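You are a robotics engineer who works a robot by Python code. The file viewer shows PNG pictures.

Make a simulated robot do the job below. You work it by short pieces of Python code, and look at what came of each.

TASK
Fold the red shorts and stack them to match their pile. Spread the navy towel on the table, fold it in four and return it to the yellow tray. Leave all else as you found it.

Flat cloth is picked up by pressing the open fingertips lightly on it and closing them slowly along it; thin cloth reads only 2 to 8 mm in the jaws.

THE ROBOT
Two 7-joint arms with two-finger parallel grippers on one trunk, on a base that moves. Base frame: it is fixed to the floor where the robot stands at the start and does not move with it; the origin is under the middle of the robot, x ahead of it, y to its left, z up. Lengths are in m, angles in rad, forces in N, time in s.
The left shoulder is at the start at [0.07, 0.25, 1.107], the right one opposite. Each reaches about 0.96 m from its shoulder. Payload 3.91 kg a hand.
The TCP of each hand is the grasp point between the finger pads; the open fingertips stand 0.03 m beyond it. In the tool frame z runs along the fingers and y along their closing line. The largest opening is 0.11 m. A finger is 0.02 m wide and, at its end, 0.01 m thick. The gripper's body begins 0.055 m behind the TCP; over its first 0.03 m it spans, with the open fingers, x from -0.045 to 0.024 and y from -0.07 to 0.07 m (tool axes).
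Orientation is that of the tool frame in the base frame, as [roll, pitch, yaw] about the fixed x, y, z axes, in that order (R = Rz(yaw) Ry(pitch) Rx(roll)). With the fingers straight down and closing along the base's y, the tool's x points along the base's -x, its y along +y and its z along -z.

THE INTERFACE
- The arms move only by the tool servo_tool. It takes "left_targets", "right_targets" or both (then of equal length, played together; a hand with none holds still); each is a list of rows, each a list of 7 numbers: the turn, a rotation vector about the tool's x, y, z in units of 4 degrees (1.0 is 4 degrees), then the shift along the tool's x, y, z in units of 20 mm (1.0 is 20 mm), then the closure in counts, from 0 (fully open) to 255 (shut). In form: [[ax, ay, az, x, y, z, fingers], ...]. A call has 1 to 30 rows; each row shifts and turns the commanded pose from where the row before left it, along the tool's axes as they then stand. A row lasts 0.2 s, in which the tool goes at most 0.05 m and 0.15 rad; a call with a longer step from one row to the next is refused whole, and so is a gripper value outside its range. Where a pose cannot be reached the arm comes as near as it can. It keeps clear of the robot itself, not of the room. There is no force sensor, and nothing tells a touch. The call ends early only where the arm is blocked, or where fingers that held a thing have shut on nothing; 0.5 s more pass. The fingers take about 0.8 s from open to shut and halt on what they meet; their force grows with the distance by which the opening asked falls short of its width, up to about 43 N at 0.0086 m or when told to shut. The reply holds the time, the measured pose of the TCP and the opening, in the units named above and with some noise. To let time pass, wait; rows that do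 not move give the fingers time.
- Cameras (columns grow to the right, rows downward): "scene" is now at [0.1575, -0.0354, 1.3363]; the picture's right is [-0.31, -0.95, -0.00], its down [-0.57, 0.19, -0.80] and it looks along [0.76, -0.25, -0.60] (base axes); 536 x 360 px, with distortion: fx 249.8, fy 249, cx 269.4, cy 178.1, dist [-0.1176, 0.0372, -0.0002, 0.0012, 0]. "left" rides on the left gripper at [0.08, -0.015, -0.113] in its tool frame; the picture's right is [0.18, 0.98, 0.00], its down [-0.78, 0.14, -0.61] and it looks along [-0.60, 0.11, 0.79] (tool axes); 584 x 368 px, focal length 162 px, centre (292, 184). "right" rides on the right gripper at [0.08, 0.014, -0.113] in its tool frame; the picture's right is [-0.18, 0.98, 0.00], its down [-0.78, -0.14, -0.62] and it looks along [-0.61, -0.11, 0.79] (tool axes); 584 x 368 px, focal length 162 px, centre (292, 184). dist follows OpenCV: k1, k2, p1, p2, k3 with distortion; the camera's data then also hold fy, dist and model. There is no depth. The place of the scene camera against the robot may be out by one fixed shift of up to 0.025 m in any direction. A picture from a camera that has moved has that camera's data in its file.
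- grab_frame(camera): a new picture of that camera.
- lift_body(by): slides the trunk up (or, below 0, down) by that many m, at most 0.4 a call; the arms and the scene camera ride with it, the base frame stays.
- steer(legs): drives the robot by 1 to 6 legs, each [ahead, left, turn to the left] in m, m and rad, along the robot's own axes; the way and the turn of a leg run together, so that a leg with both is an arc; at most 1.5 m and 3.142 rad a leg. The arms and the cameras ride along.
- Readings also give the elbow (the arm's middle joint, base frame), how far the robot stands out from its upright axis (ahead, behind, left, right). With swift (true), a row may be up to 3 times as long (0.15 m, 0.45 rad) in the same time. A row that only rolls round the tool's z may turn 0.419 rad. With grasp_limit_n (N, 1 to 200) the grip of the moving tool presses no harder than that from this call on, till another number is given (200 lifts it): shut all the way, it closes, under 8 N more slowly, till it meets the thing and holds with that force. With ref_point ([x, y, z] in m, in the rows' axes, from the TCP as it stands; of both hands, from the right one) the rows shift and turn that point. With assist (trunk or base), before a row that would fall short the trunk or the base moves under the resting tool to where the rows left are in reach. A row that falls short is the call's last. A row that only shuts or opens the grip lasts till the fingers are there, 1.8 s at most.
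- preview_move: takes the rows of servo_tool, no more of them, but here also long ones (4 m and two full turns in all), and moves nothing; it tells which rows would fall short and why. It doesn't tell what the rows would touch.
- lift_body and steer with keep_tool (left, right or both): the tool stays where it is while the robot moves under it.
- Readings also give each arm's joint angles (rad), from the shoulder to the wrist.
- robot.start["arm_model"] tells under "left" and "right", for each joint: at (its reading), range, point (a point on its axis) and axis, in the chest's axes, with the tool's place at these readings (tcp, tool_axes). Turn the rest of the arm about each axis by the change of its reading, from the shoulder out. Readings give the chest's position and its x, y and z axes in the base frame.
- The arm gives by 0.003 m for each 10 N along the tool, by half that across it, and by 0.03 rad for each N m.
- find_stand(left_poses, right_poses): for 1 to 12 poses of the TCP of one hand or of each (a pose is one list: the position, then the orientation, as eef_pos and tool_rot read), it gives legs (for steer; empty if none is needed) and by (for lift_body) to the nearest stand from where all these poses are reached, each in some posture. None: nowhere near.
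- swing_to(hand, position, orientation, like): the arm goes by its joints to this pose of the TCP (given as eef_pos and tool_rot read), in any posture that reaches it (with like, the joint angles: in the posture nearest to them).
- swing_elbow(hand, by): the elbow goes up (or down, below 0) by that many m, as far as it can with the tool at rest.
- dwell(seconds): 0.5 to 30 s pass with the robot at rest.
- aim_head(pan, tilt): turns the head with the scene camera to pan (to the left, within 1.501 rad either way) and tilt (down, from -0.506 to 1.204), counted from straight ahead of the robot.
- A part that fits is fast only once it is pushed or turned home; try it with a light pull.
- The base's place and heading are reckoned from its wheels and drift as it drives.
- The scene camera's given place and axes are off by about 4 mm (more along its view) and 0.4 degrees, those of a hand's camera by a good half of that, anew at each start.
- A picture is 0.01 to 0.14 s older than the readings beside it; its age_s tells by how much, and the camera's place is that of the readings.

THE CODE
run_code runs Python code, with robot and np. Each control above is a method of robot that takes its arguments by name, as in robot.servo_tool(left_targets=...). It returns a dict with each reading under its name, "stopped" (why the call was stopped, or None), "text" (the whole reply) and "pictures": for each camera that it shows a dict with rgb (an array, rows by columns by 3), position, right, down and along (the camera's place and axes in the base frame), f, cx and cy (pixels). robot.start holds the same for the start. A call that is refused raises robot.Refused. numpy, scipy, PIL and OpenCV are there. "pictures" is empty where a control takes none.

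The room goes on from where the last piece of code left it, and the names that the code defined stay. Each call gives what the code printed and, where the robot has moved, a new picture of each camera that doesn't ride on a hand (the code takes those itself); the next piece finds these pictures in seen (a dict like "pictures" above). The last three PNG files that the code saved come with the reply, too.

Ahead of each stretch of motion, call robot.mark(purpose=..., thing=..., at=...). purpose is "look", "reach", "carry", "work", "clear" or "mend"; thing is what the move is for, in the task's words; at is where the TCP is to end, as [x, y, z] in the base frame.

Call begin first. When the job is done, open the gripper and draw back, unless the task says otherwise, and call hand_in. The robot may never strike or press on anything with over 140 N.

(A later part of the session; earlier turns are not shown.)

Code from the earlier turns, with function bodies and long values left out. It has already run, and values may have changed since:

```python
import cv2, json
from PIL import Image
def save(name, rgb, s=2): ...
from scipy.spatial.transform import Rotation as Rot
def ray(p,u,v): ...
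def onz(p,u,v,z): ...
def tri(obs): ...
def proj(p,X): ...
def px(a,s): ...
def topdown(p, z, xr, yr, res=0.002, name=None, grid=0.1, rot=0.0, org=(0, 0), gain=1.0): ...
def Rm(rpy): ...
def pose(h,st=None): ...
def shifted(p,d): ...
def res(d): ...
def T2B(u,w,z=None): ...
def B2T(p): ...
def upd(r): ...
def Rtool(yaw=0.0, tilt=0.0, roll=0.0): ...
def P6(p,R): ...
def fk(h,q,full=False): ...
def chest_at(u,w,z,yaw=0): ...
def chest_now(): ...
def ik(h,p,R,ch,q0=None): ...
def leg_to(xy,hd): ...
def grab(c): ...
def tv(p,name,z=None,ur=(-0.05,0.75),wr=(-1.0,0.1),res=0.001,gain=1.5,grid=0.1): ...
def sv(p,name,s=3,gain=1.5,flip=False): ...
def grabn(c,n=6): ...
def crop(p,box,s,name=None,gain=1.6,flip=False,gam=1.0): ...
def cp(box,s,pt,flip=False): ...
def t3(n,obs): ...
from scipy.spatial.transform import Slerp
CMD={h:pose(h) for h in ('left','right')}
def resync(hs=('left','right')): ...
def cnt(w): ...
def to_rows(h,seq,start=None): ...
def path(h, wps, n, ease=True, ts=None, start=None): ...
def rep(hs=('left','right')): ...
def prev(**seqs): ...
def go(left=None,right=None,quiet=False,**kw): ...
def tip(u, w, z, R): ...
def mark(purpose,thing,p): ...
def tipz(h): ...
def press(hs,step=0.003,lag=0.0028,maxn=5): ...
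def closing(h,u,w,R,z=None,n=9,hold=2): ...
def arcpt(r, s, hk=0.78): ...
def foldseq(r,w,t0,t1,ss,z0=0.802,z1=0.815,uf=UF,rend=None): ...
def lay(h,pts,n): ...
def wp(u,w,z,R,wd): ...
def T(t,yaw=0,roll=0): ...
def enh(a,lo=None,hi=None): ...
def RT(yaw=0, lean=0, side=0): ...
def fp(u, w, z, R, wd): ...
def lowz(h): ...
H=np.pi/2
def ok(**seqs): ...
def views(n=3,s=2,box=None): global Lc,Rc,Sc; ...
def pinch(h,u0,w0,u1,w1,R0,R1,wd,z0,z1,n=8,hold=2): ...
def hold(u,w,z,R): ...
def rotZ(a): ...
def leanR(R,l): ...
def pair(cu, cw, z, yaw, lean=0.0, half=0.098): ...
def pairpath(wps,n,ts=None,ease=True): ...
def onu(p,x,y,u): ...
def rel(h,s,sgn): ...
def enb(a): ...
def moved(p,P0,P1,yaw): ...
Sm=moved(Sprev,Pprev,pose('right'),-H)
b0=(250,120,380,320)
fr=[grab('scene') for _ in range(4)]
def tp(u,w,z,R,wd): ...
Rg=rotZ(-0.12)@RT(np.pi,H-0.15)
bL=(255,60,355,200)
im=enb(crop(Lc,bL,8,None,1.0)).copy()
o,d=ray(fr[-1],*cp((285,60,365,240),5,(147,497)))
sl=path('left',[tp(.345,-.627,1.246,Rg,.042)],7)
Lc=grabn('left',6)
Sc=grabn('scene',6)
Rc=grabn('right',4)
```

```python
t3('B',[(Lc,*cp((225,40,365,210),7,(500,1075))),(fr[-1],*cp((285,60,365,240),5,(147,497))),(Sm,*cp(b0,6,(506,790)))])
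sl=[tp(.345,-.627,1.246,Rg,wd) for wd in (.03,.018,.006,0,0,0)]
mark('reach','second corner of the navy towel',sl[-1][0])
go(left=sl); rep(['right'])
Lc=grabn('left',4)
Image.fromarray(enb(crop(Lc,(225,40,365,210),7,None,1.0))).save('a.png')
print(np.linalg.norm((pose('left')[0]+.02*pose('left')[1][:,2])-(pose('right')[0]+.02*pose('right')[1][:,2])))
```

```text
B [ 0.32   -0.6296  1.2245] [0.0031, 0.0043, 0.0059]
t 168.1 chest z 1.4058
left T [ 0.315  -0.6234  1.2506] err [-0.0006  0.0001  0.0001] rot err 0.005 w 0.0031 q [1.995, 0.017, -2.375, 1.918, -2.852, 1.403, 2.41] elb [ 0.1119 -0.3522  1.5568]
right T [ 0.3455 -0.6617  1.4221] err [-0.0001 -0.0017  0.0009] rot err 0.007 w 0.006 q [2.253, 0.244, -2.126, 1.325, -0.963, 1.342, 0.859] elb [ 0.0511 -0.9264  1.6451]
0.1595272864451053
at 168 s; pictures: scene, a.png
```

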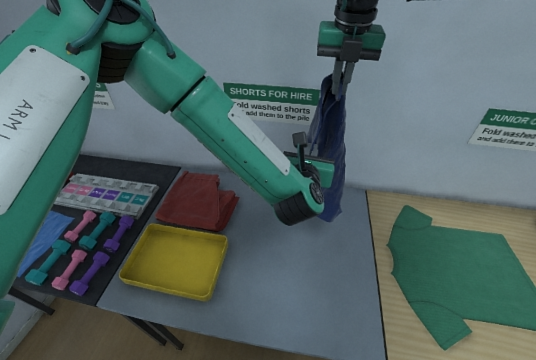

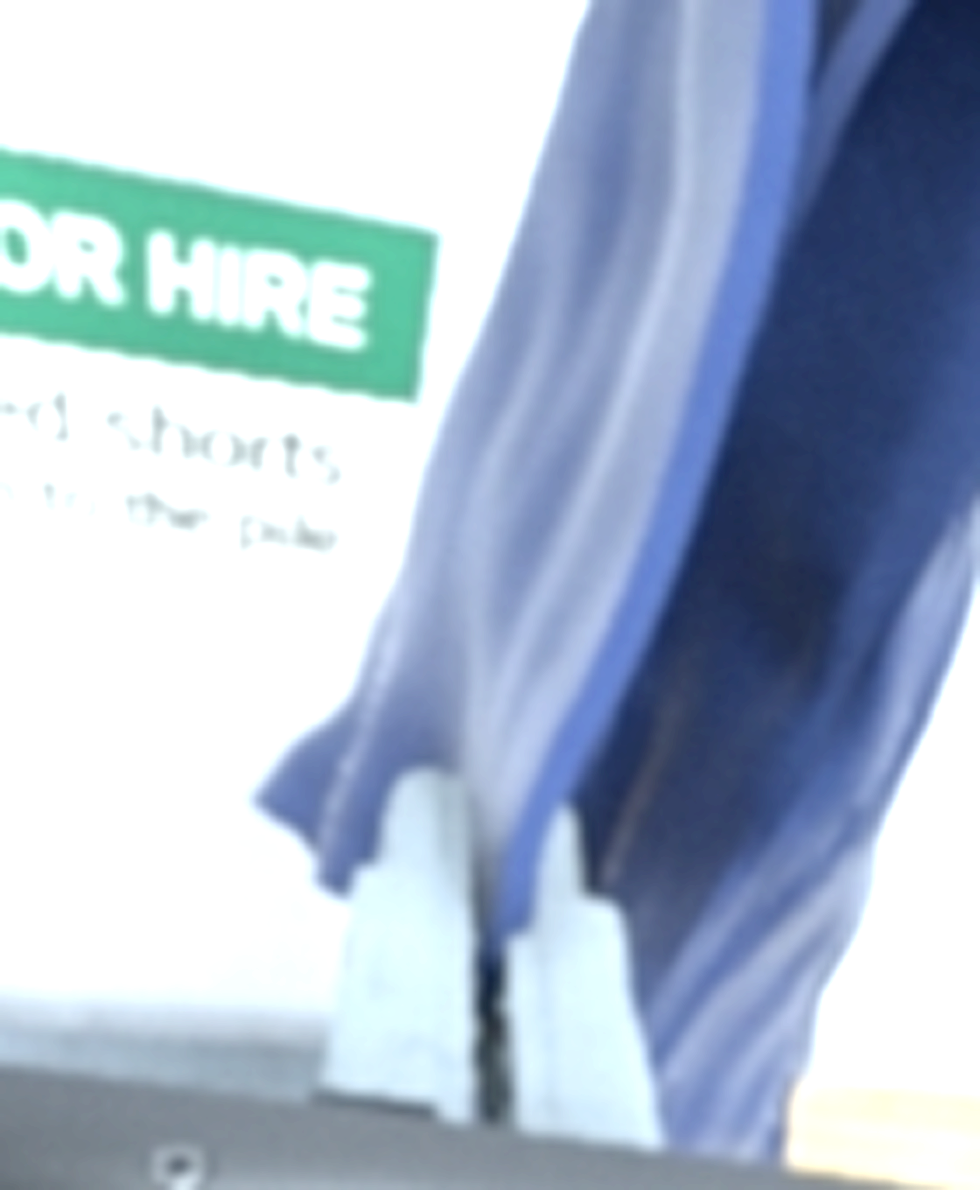

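```python
def cloud(h,p,R):
    pts=[]
    cy=-.015 if h=='left' else .014
    for x in(.06,.085,.105):
        for y in(-.022,.022):
            for z in(-.135,-.095): pts.append((x,cy+y,z))
    for x in(-.045,0,.03):
        for y in(-.09,-.045,0,.045,.09):
            for z in(-.055,-.09,-.125): pts.append((x,y*(.78 if z>-.06 else 1),z))
    for z in(-.16,-.19,-.23):
        for a in np.arange(0,6.28,.8): pts.append((.05*np.cos(a),.05*np.sin(a),z))
    for z in(-.03,0,.03):
        for y in(-.02,.02): pts.append((0,y,z))
    return p+np.array(pts)@R.T
from scipy.spatial.distance import cdist
def clear(sl,sr): return np.array([cdist(cloud('left',*a[:2]),cloud('right',*b[:2])).min() for a,b in zip(sl,sr)]).round(3)
def span(sl,sr): return np.array([np.linalg.norm(a[0]+.02*a[1][:,2]-b[0]-.02*b[1][:,2]) for a,b in zip(sl,sr)]).round(3)
RL1=RT(H,.55,-.15); RR1=RT(-H,0.0,0.05)
mid=Slerp([0,1],Rot.from_matrix([Rg,RL1]))(.45).as_matrix()
n=20
sl=path('left',[tp(.34,-.555,1.265,mid,0),tp(.385,-.53,1.31,RL1,0)],n,ts=[.45,1])
sr=path('right',[tp(.37,-.69,1.365,RT(-np.pi+.65,.08,0),0),tp(.385,-.722,1.31,RR1,0)],n,ts=[.45,1])
print(clear(sl,sr)); print(span(sl,sr)); ok(left=sl,right=sr)
```

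```text
[0.109 0.104 0.1   0.094 0.088 0.084 0.083 0.084 0.087 0.082 0.073 0.068 0.068 0.067 0.066 0.068 0.056 0.044 0.035 0.029]
[0.158 0.159 0.16  0.161 0.164 0.167 0.17  0.173 0.177 0.179 0.181 0.184 0.185 0.187 0.189 0.19  0.191 0.192 0.193 0.194]
left max step 0.010 m 0.103 rad
right max step 0.007 m 0.110 rad
every row is in reach
at 168 s; pictures: scene
```

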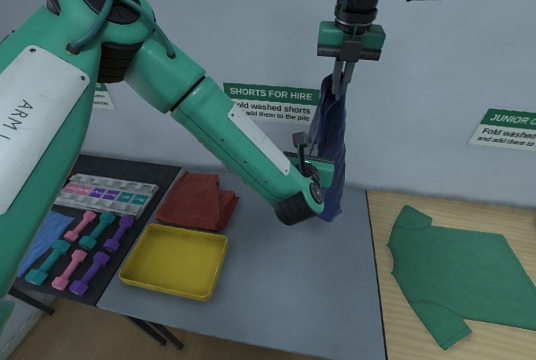

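```python
RL1=RT(H,.62,-.25); RR1=RT(-H,0.0,0.12)
mid=Slerp([0,1],Rot.from_matrix([Rg,RL1]))(.45).as_matrix()
sl=path('left',[tp(.34,-.56,1.265,mid,0),tp(.385,-.54,1.31,RL1,0)],n,ts=[.45,1])
sr=path('right',[tp(.37,-.688,1.365,RT(-np.pi+.65,.08,0),0),tp(.385,-.712,1.31,RR1,0)],n,ts=[.45,1])
print(clear(sl,sr)); print(span(sl,sr))
if ok(left=sl,right=sr):
    mark('work','spread the navy towel between the hands',sl[-1][0])
    go(sl,sr); views(3,box=(220,60,420,280))
```

```text
[0.109 0.105 0.101 0.096 0.09  0.087 0.085 0.085 0.088 0.086 0.077 0.071 0.069 0.069 0.067 0.068 0.065 0.053 0.044 0.037]
[0.158 0.159 0.159 0.161 0.162 0.165 0.167 0.17  0.172 0.173 0.174 0.175 0.175 0.175 0.175 0.175 0.175 0.175 0.175 0.175]
left max step 0.010 m 0.096 rad
right max step 0.007 m 0.110 rad
left hand would fall short: row 6 (row 6: joint 3, 5 at its end (1 is at the shoulder); short by 0.006 m and 0.035 rad; another posture of the arm reaches the last pose; with assist the robot looks for a place from which the rows are in reach)
at 168 s; pictures: scene
```

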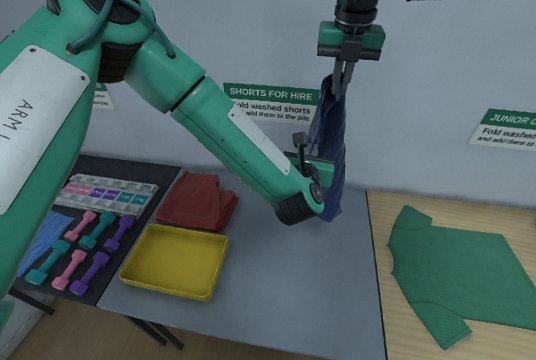

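```python
mid=rotZ(-.1)@RT(np.pi-.6,.95,-.05)
sl=path('left',[tp(.35,-.565,1.27,mid,0),tp(.385,-.54,1.31,RL1,0)],n,ts=[.45,1])
print(clear(sl,sr)); print(span(sl,sr))
if ok(left=sl,right=sr):
    mark('work','spread the navy towel between the hands',sl[-1][0])
    go(sl,sr); views(3,box=(220,60,420,280))
```

```text
[0.106 0.098 0.09  0.082 0.071 0.062 0.055 0.051 0.05  0.045 0.046 0.045 0.043 0.045 0.051 0.056 0.055 0.047 0.041 0.037]
[0.157 0.156 0.155 0.155 0.155 0.155 0.157 0.158 0.161 0.162 0.163 0.164 0.166 0.167 0.169 0.17  0.172 0.173 0.174 0.175]
left max step 0.009 m 0.103 rad
right max step 0.007 m 0.110 rad
every row is in reach
t 173.2 chest z 1.4063
left T [ 0.3677 -0.5343  1.3334] err [ 0.0002 -0.0004 -0.0003] rot err 0.004 w 0.0029 q [2.171, 0.401, -2.176, 1.705, -1.644, 0.768, -0.105] elb [ 0.0565 -0.2049  1.609 ]
right T [ 0.3844 -0.715   1.3402] err [-0.0006  0.0006  0.0004] rot err 0.005 w 0.0049 q [1.951, 0.379, -1.909, 1.201, -1.091, 1.445, -0.824] elb [ 0.0944 -0.9761  1.541 ]
at 174 s; pictures: scene, a.png, b.png, c.png
```

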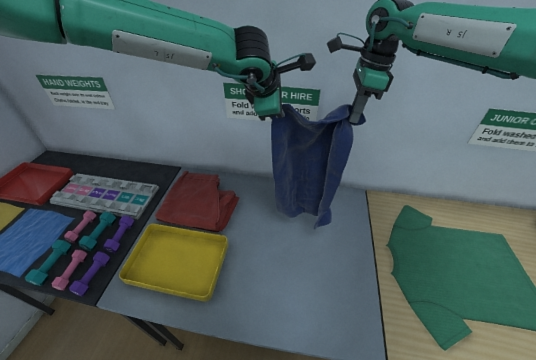

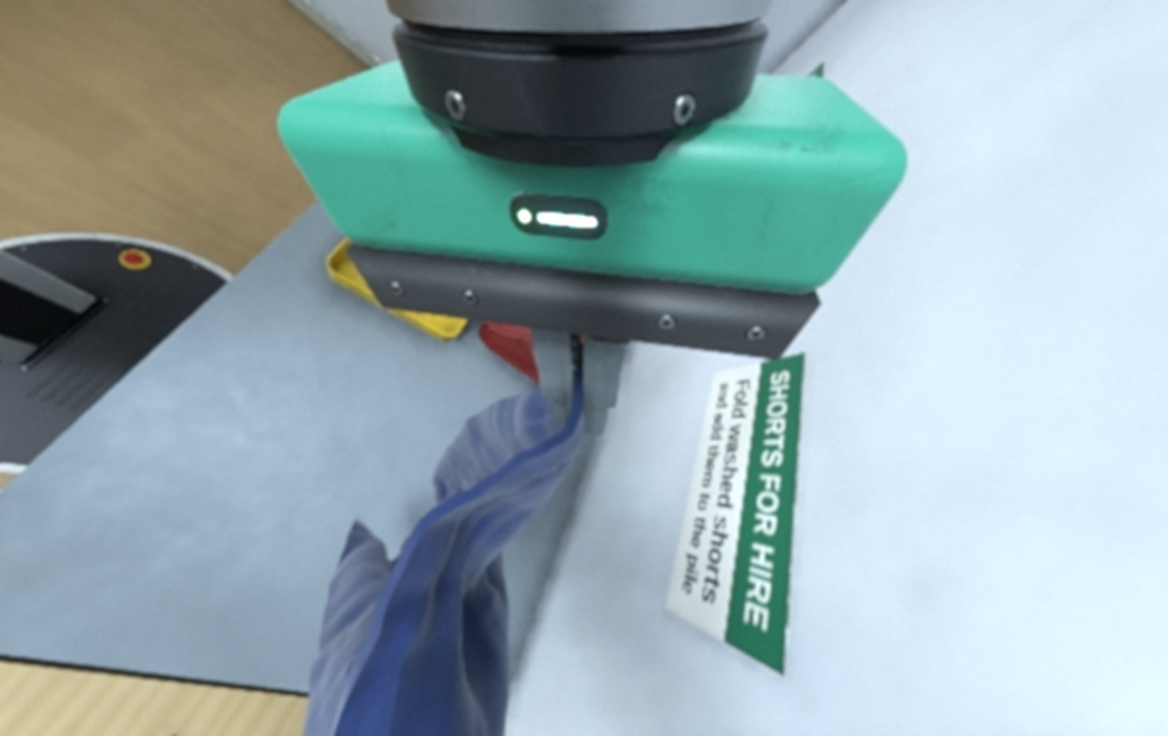

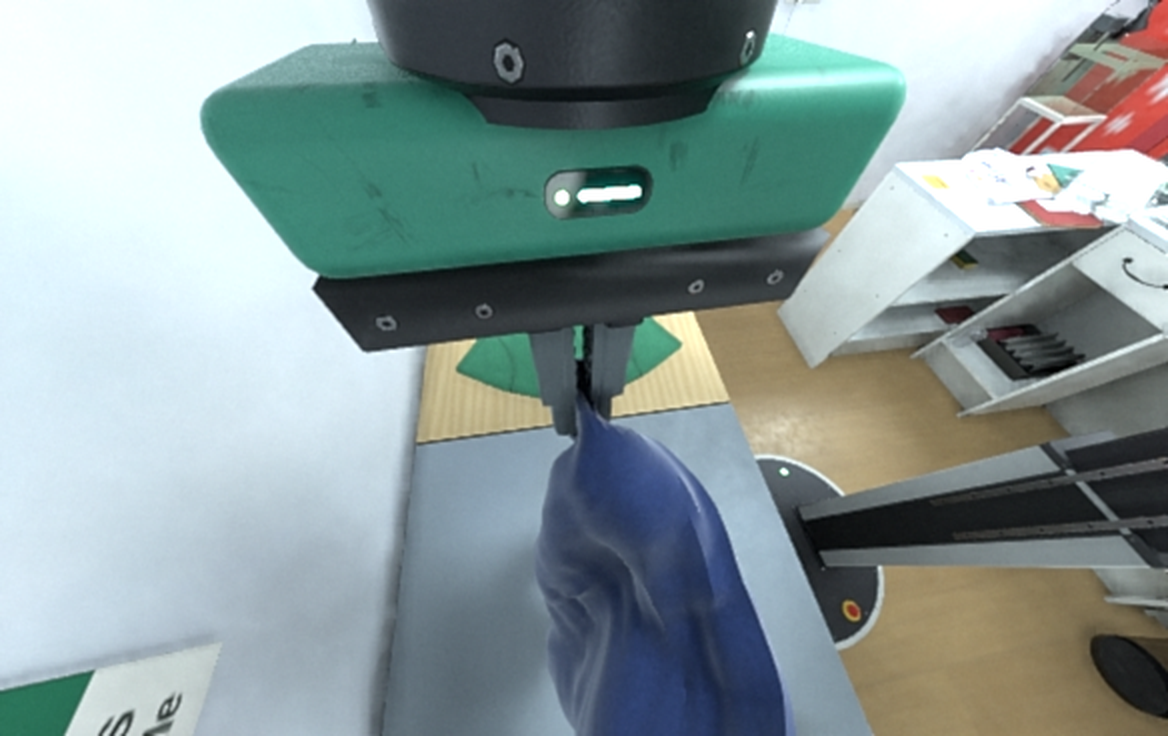

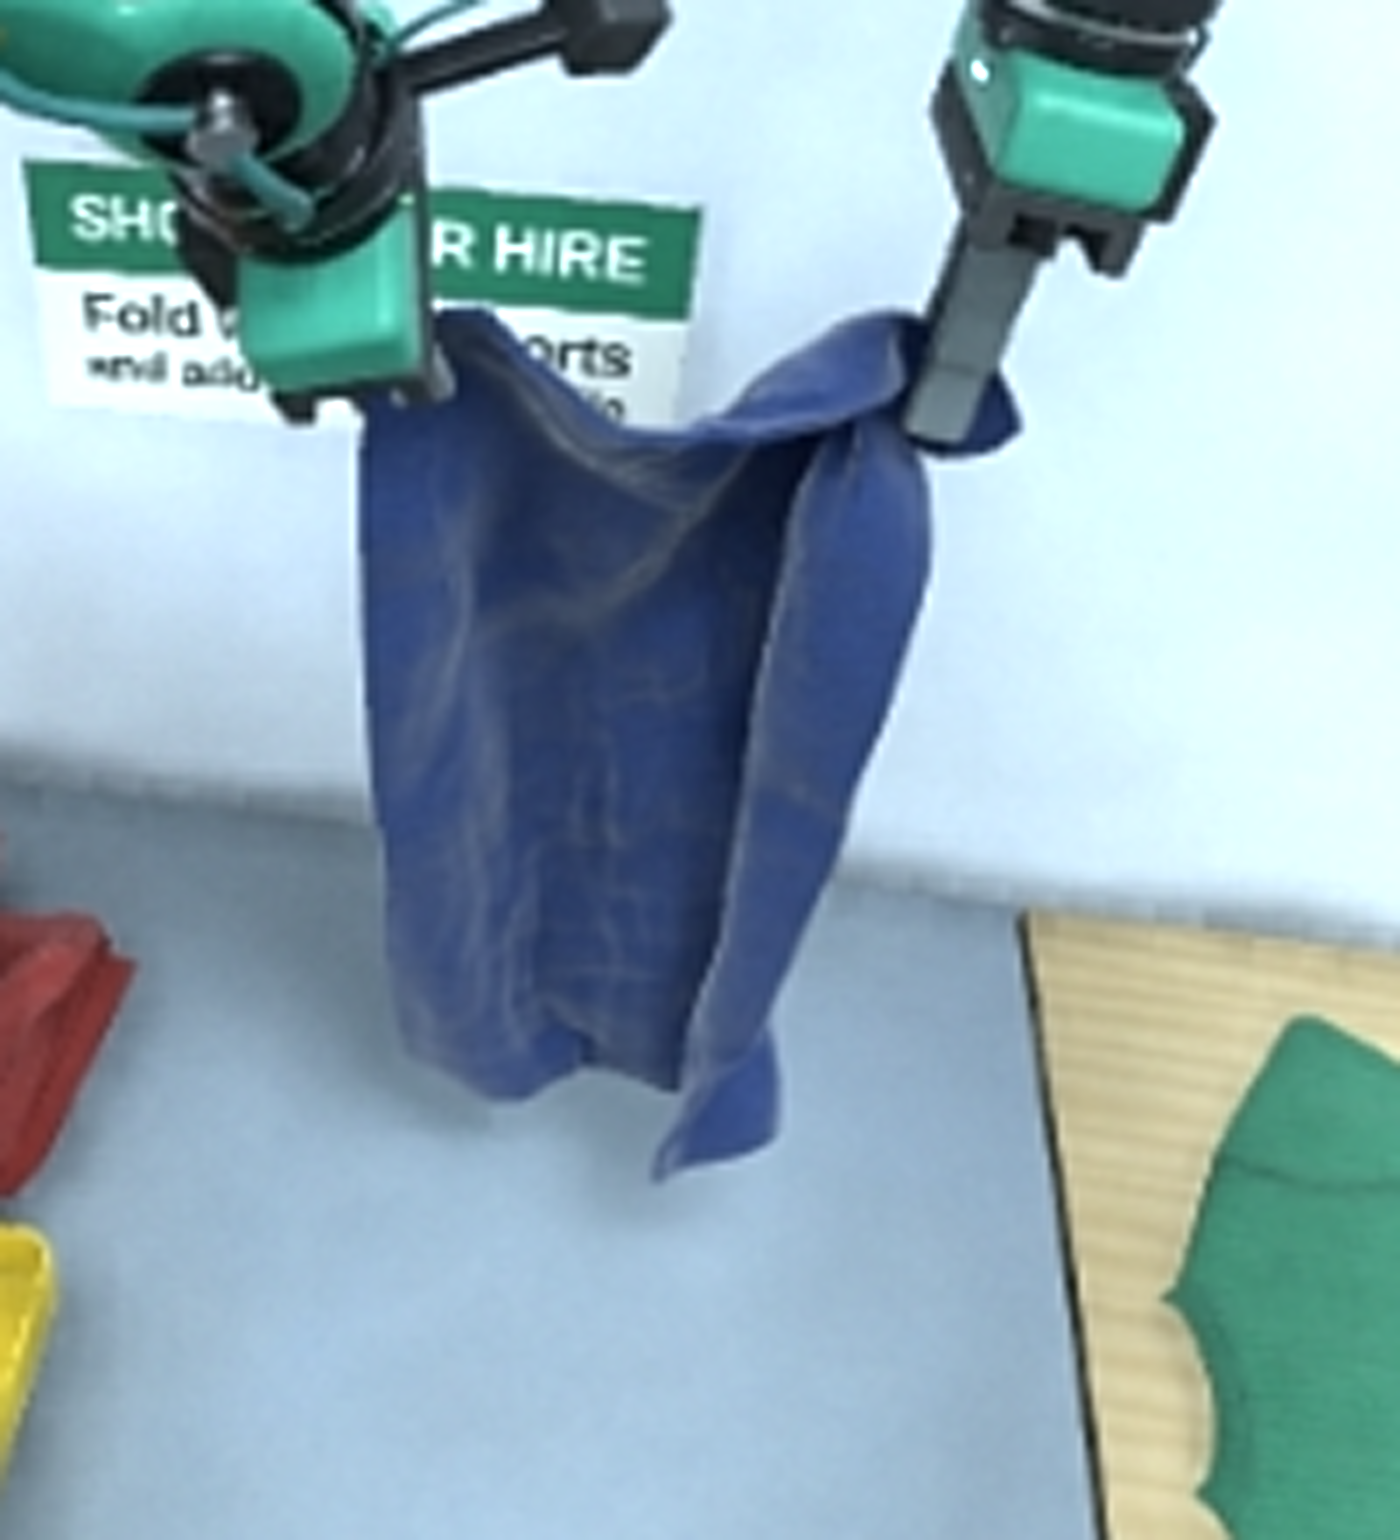

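```python
RL2=RT(H,.45,-.1); RR2=RT(-H,-.55,-.3)
sl=path('left',[tp(.30,-.522,1.31,RL2,0)],11); sr=path('right',[tp(.30,-.732,1.31,RR2,0)],11)
print(clear(sl,sr)); print(span(sl,sr))
if ok(left=sl,right=sr):
    mark('work','spread the navy towel between the hands',sl[-1][0])
    go(sl,sr); views(3,box=(220,60,420,280))
```

```text
[0.04  0.044 0.05  0.057 0.064 0.064 0.06  0.055 0.051 0.048 0.046]
[0.177 0.18  0.183 0.186 0.19  0.194 0.198 0.202 0.205 0.207 0.209]
left max step 0.010 m 0.027 rad
right max step 0.008 m 0.082 rad
every row is in reach
t 177.4 chest z 1.4067
left T [ 0.2871 -0.5185  1.337 ] err [0.0002 0.0008 0.0001] rot err 0.003 w 0.0029 q [2.276, 0.421, -2.178, 1.859, -1.452, 0.946, -0.197] elb [ 0.0318 -0.197   1.6391]
right T [ 0.3158 -0.7241  1.3349] err [0.0001 0.0004 0.0005] rot err 0.004 w 0.0048 q [1.946, 0.171, -2.103, 1.007, -0.855, 2.002, -0.775] elb [ 0.1138 -0.8961  1.5431]
at 178 s; pictures: scene, a.png, b.png, c.png
```

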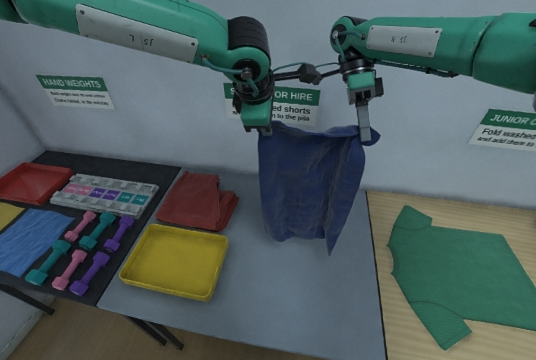

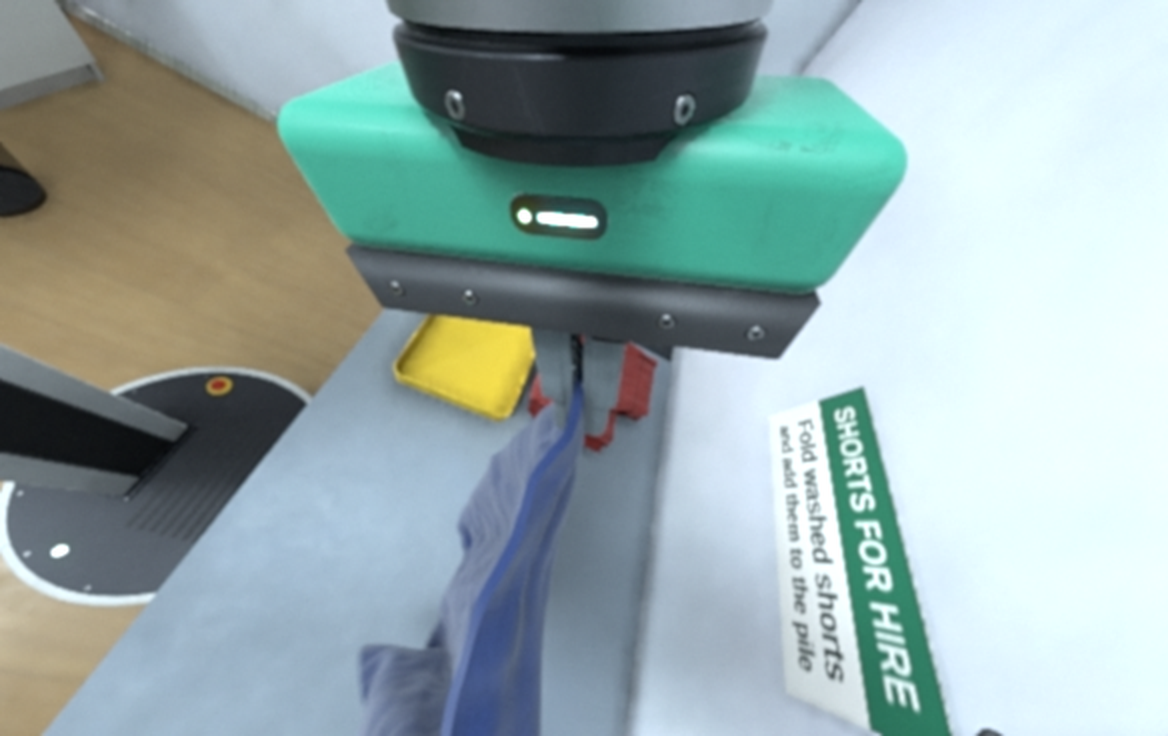

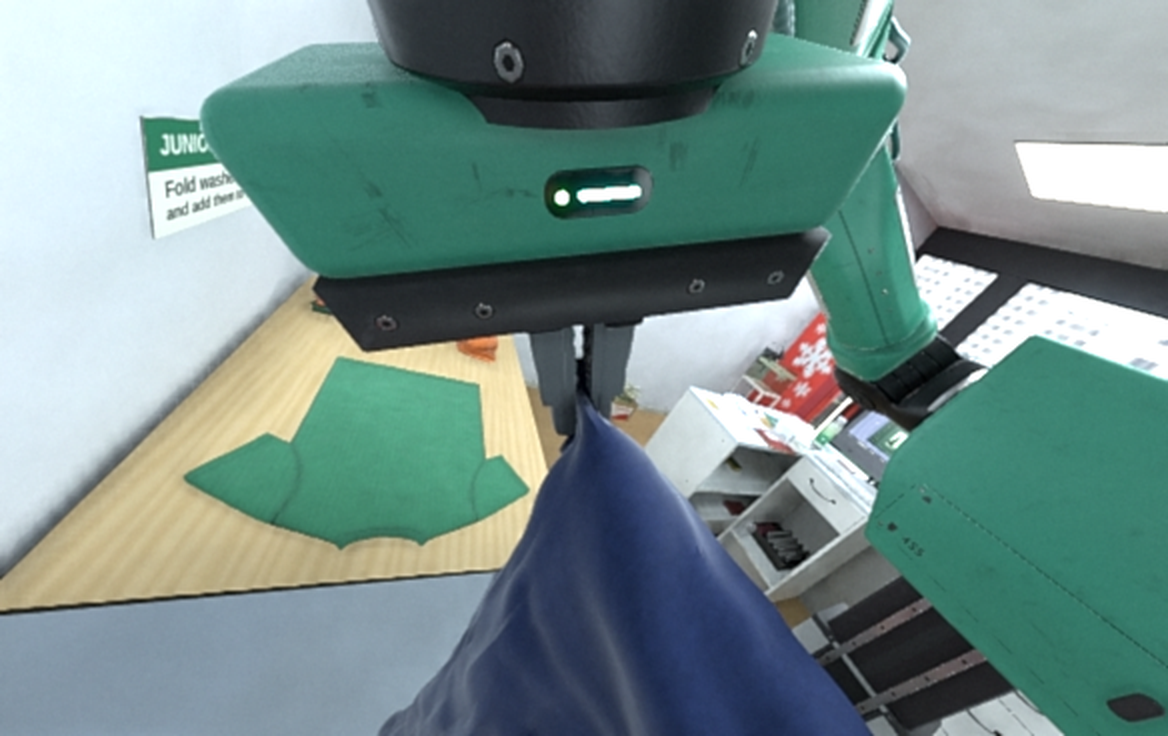

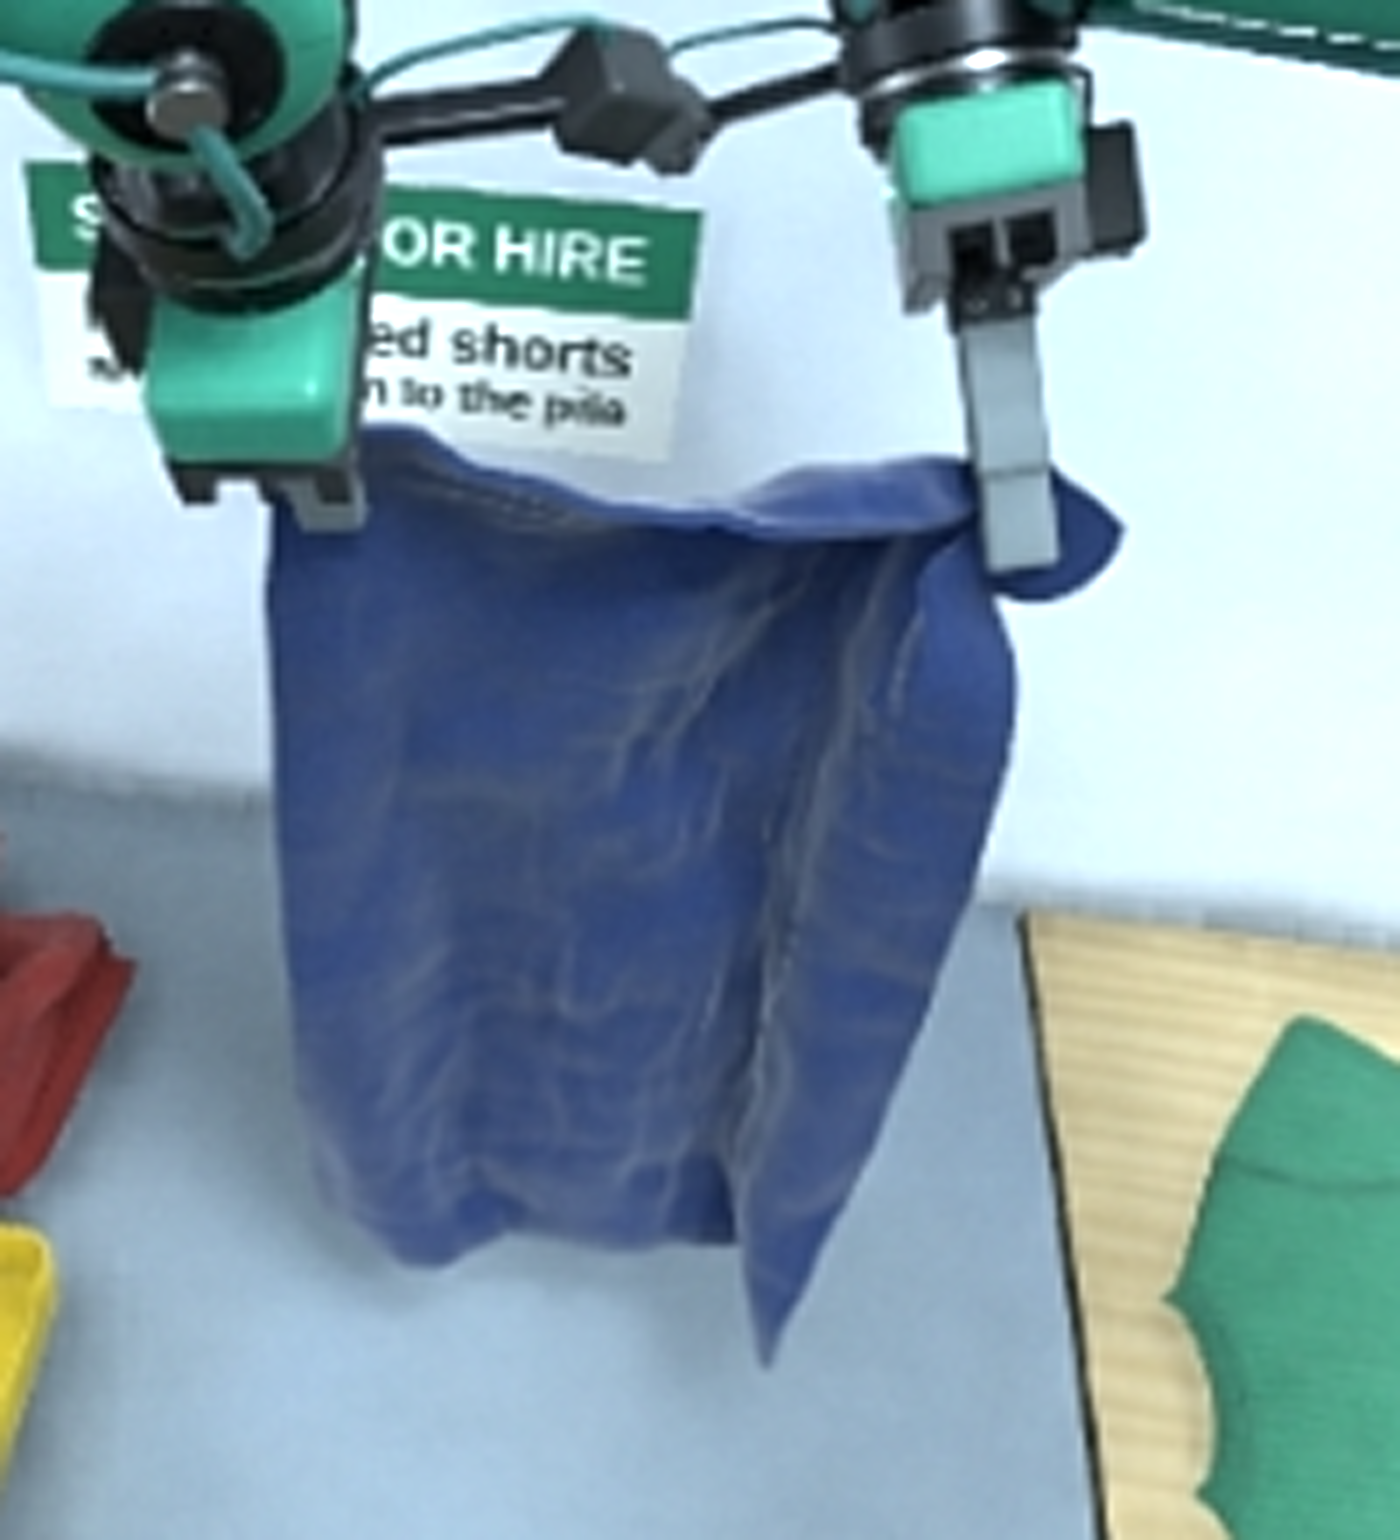

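```python
RR3=RT(-H,-.3,-.3)
sr=[tp(.30,-.732,1.31,RR2,0)]*2+path('right',[tp(.30,-.752,1.312,RR3,0)],7)
print(clear([(*CMD['left'],0)]*len(sr),sr))
if ok(right=sr):
    mark('work','slide the right fingers to the corner of the navy towel',sr[-1][0])
    go(right=sr,grasp_limit_n=2); rep(['left']); views(3,box=(220,60,420,280))
```

```text
[0.046 0.046 0.048 0.05  0.052 0.054 0.058 0.061 0.063]
right max step 0.004 m 0.047 rad
every row is in reach
t 183.5 chest z 1.4067
right T [ 0.3085 -0.7417  1.3402] err [-0.0004  0.0018  0.0008] rot err 0.001 w 0.0069 q [2.046, 0.279, -2.098, 1.26, -0.997, 1.799, -0.723] elb [ 0.0914 -0.9387  1.5759]
left T [ 0.2873 -0.5197  1.3371] err [ 0.0003 -0.0004  0.0002] rot err 0.001 w 0.0029 q [2.274, 0.421, -2.176, 1.857, -1.45, 0.944, -0.197] elb [ 0.0329 -0.1972  1.6389]
at 184 s; pictures: scene, a.png, b.png, c.png
```

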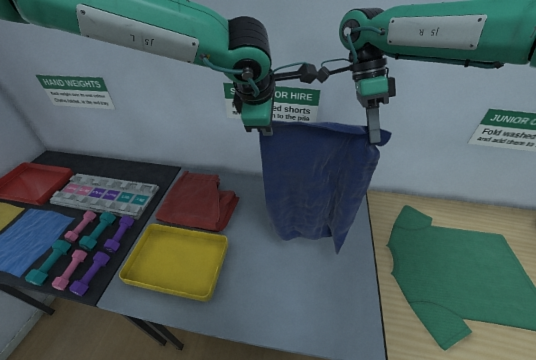

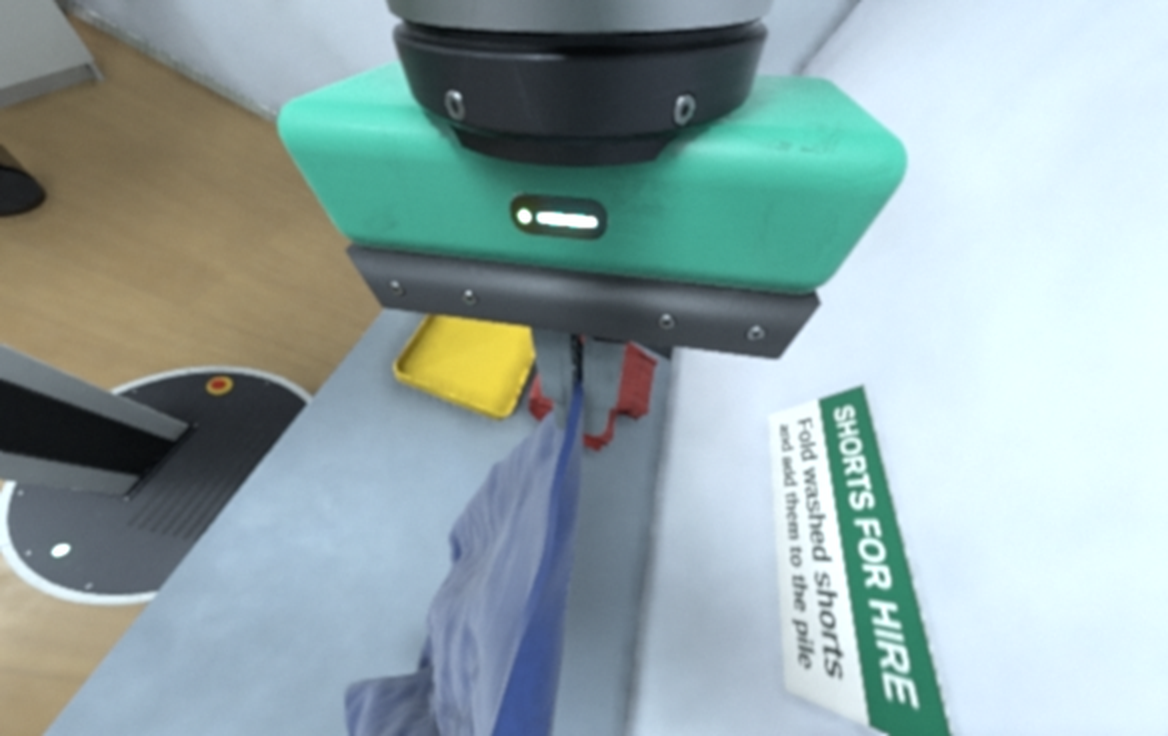

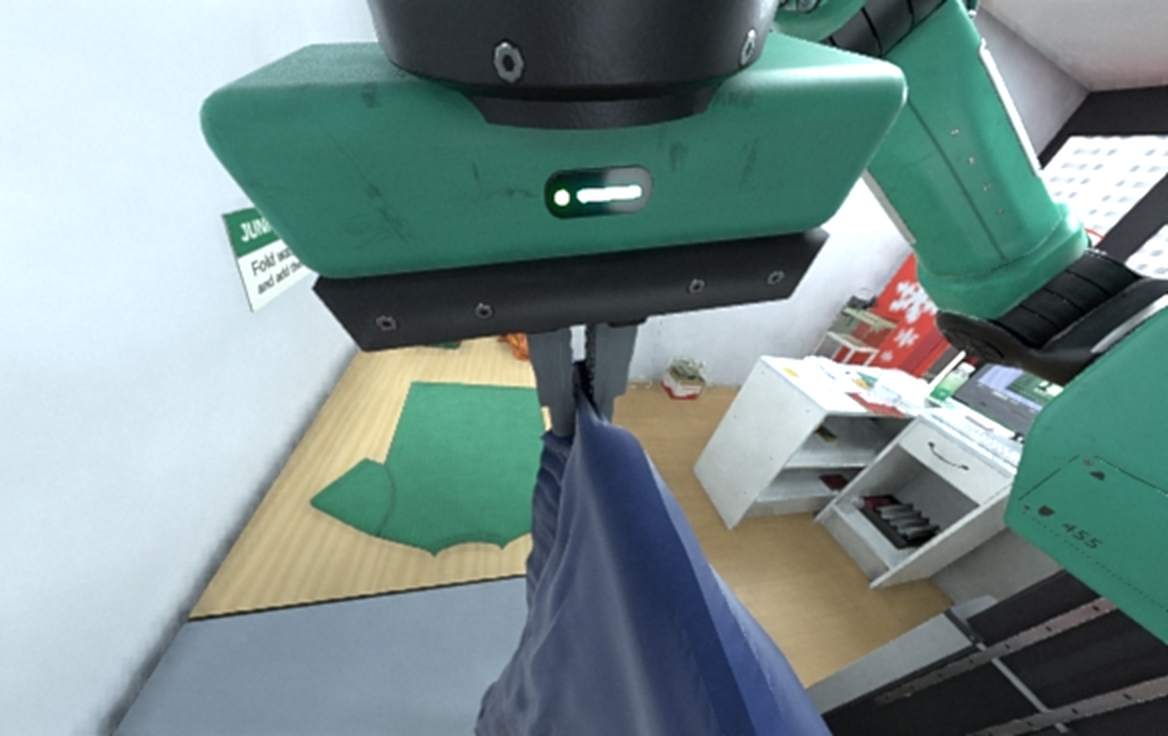

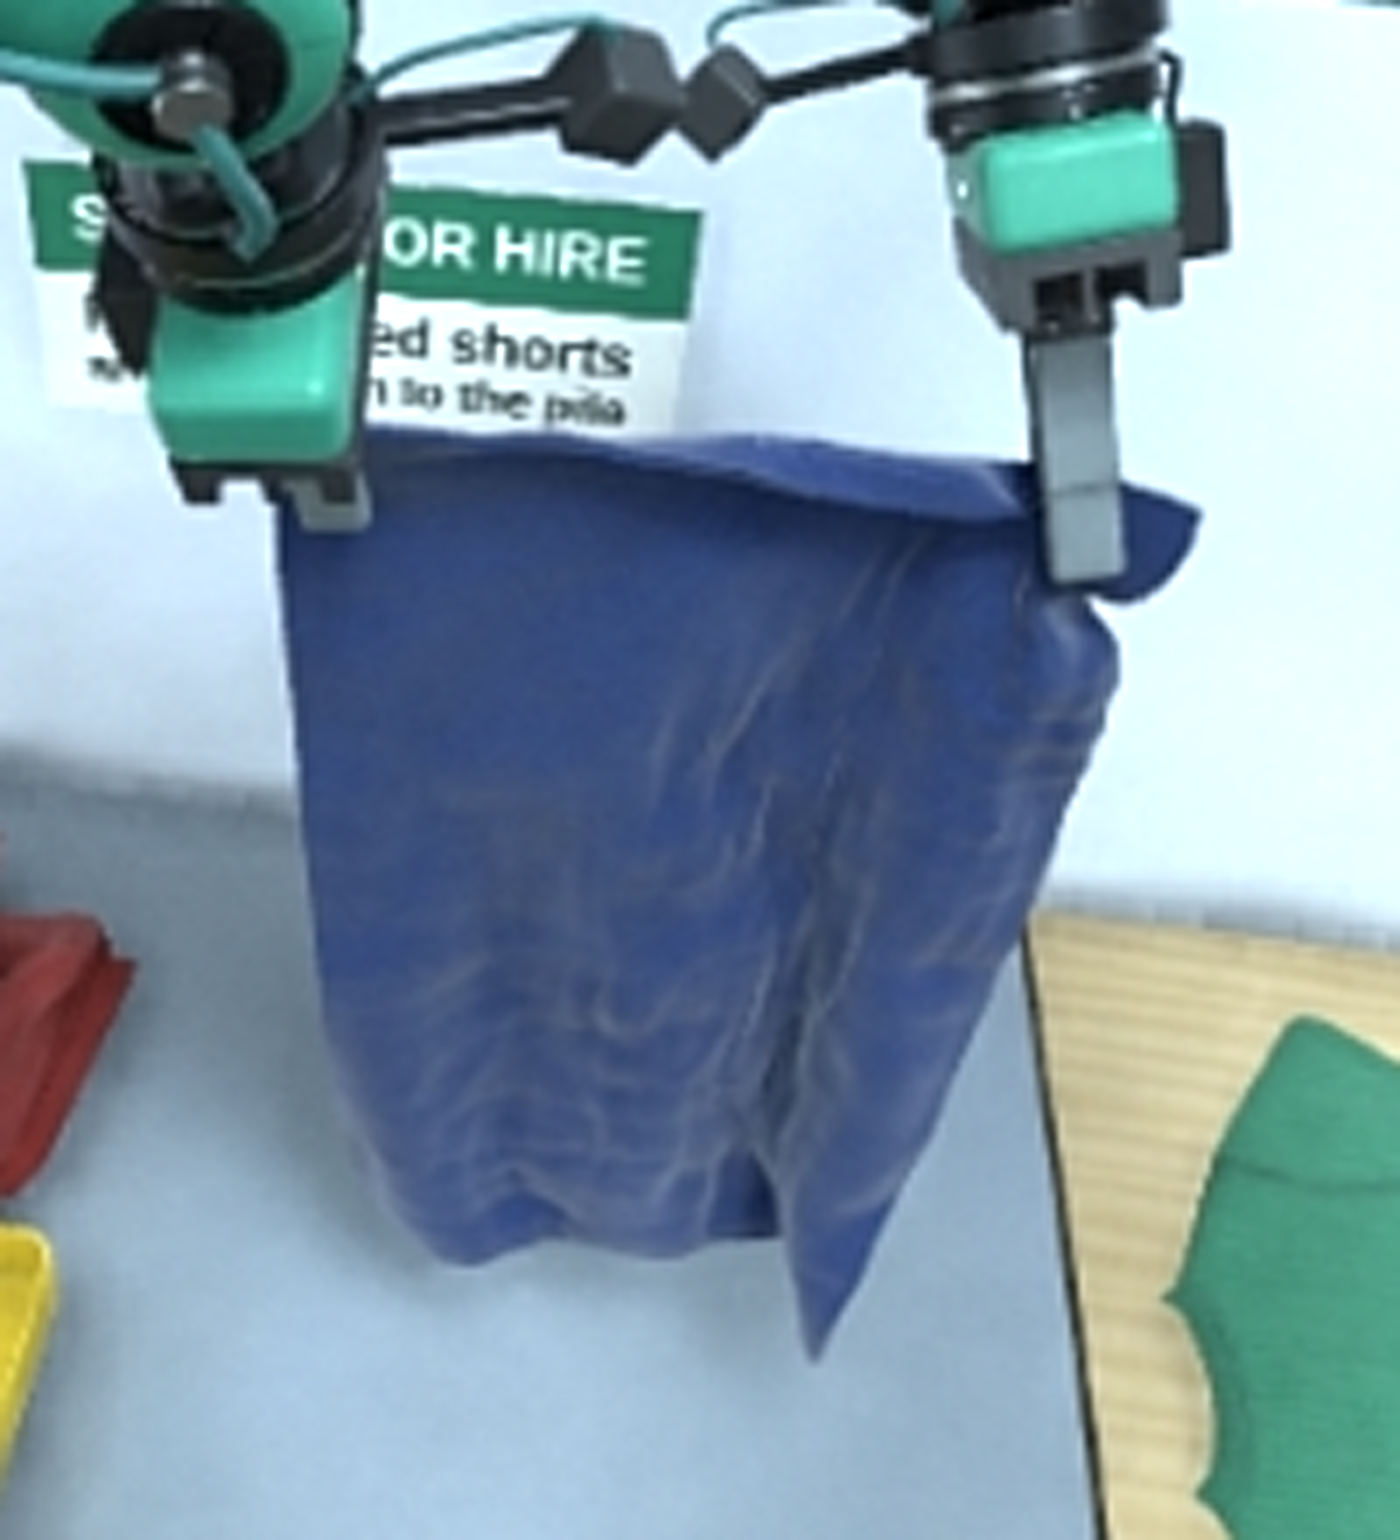

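```python
RR3=RT(-H,-.15,-.3)
sr=path('right',[tp(.30,-.772,1.314,RR3,0)],7)
if ok(right=sr):
    mark('work','slide the right fingers to the corner of the navy towel',sr[-1][0])
    go(right=sr); rep(['left']); views(3,box=(220,60,420,280))
```

```text
right max step 0.004 m 0.028 rad
every row is in reach
t 188.6 chest z 1.4068
right T [ 0.3037 -0.7618  1.3429] err [-0.0008  0.0014  0.0006] rot err 0.006 w 0.0047 q [2.114, 0.351, -2.122, 1.41, -1.089, 1.677, -0.698] elb [ 0.0728 -0.9679  1.595 ]
left T [ 0.2874 -0.5191  1.3369] err [0.0004 0.0002 0.    ] rot err 0.004 w 0.0029 q [2.274, 0.421, -2.178, 1.857, -1.452, 0.944, -0.199] elb [ 0.0329 -0.1972  1.6389]
at 189 s; pictures: scene, a.png, b.png, c.png
```

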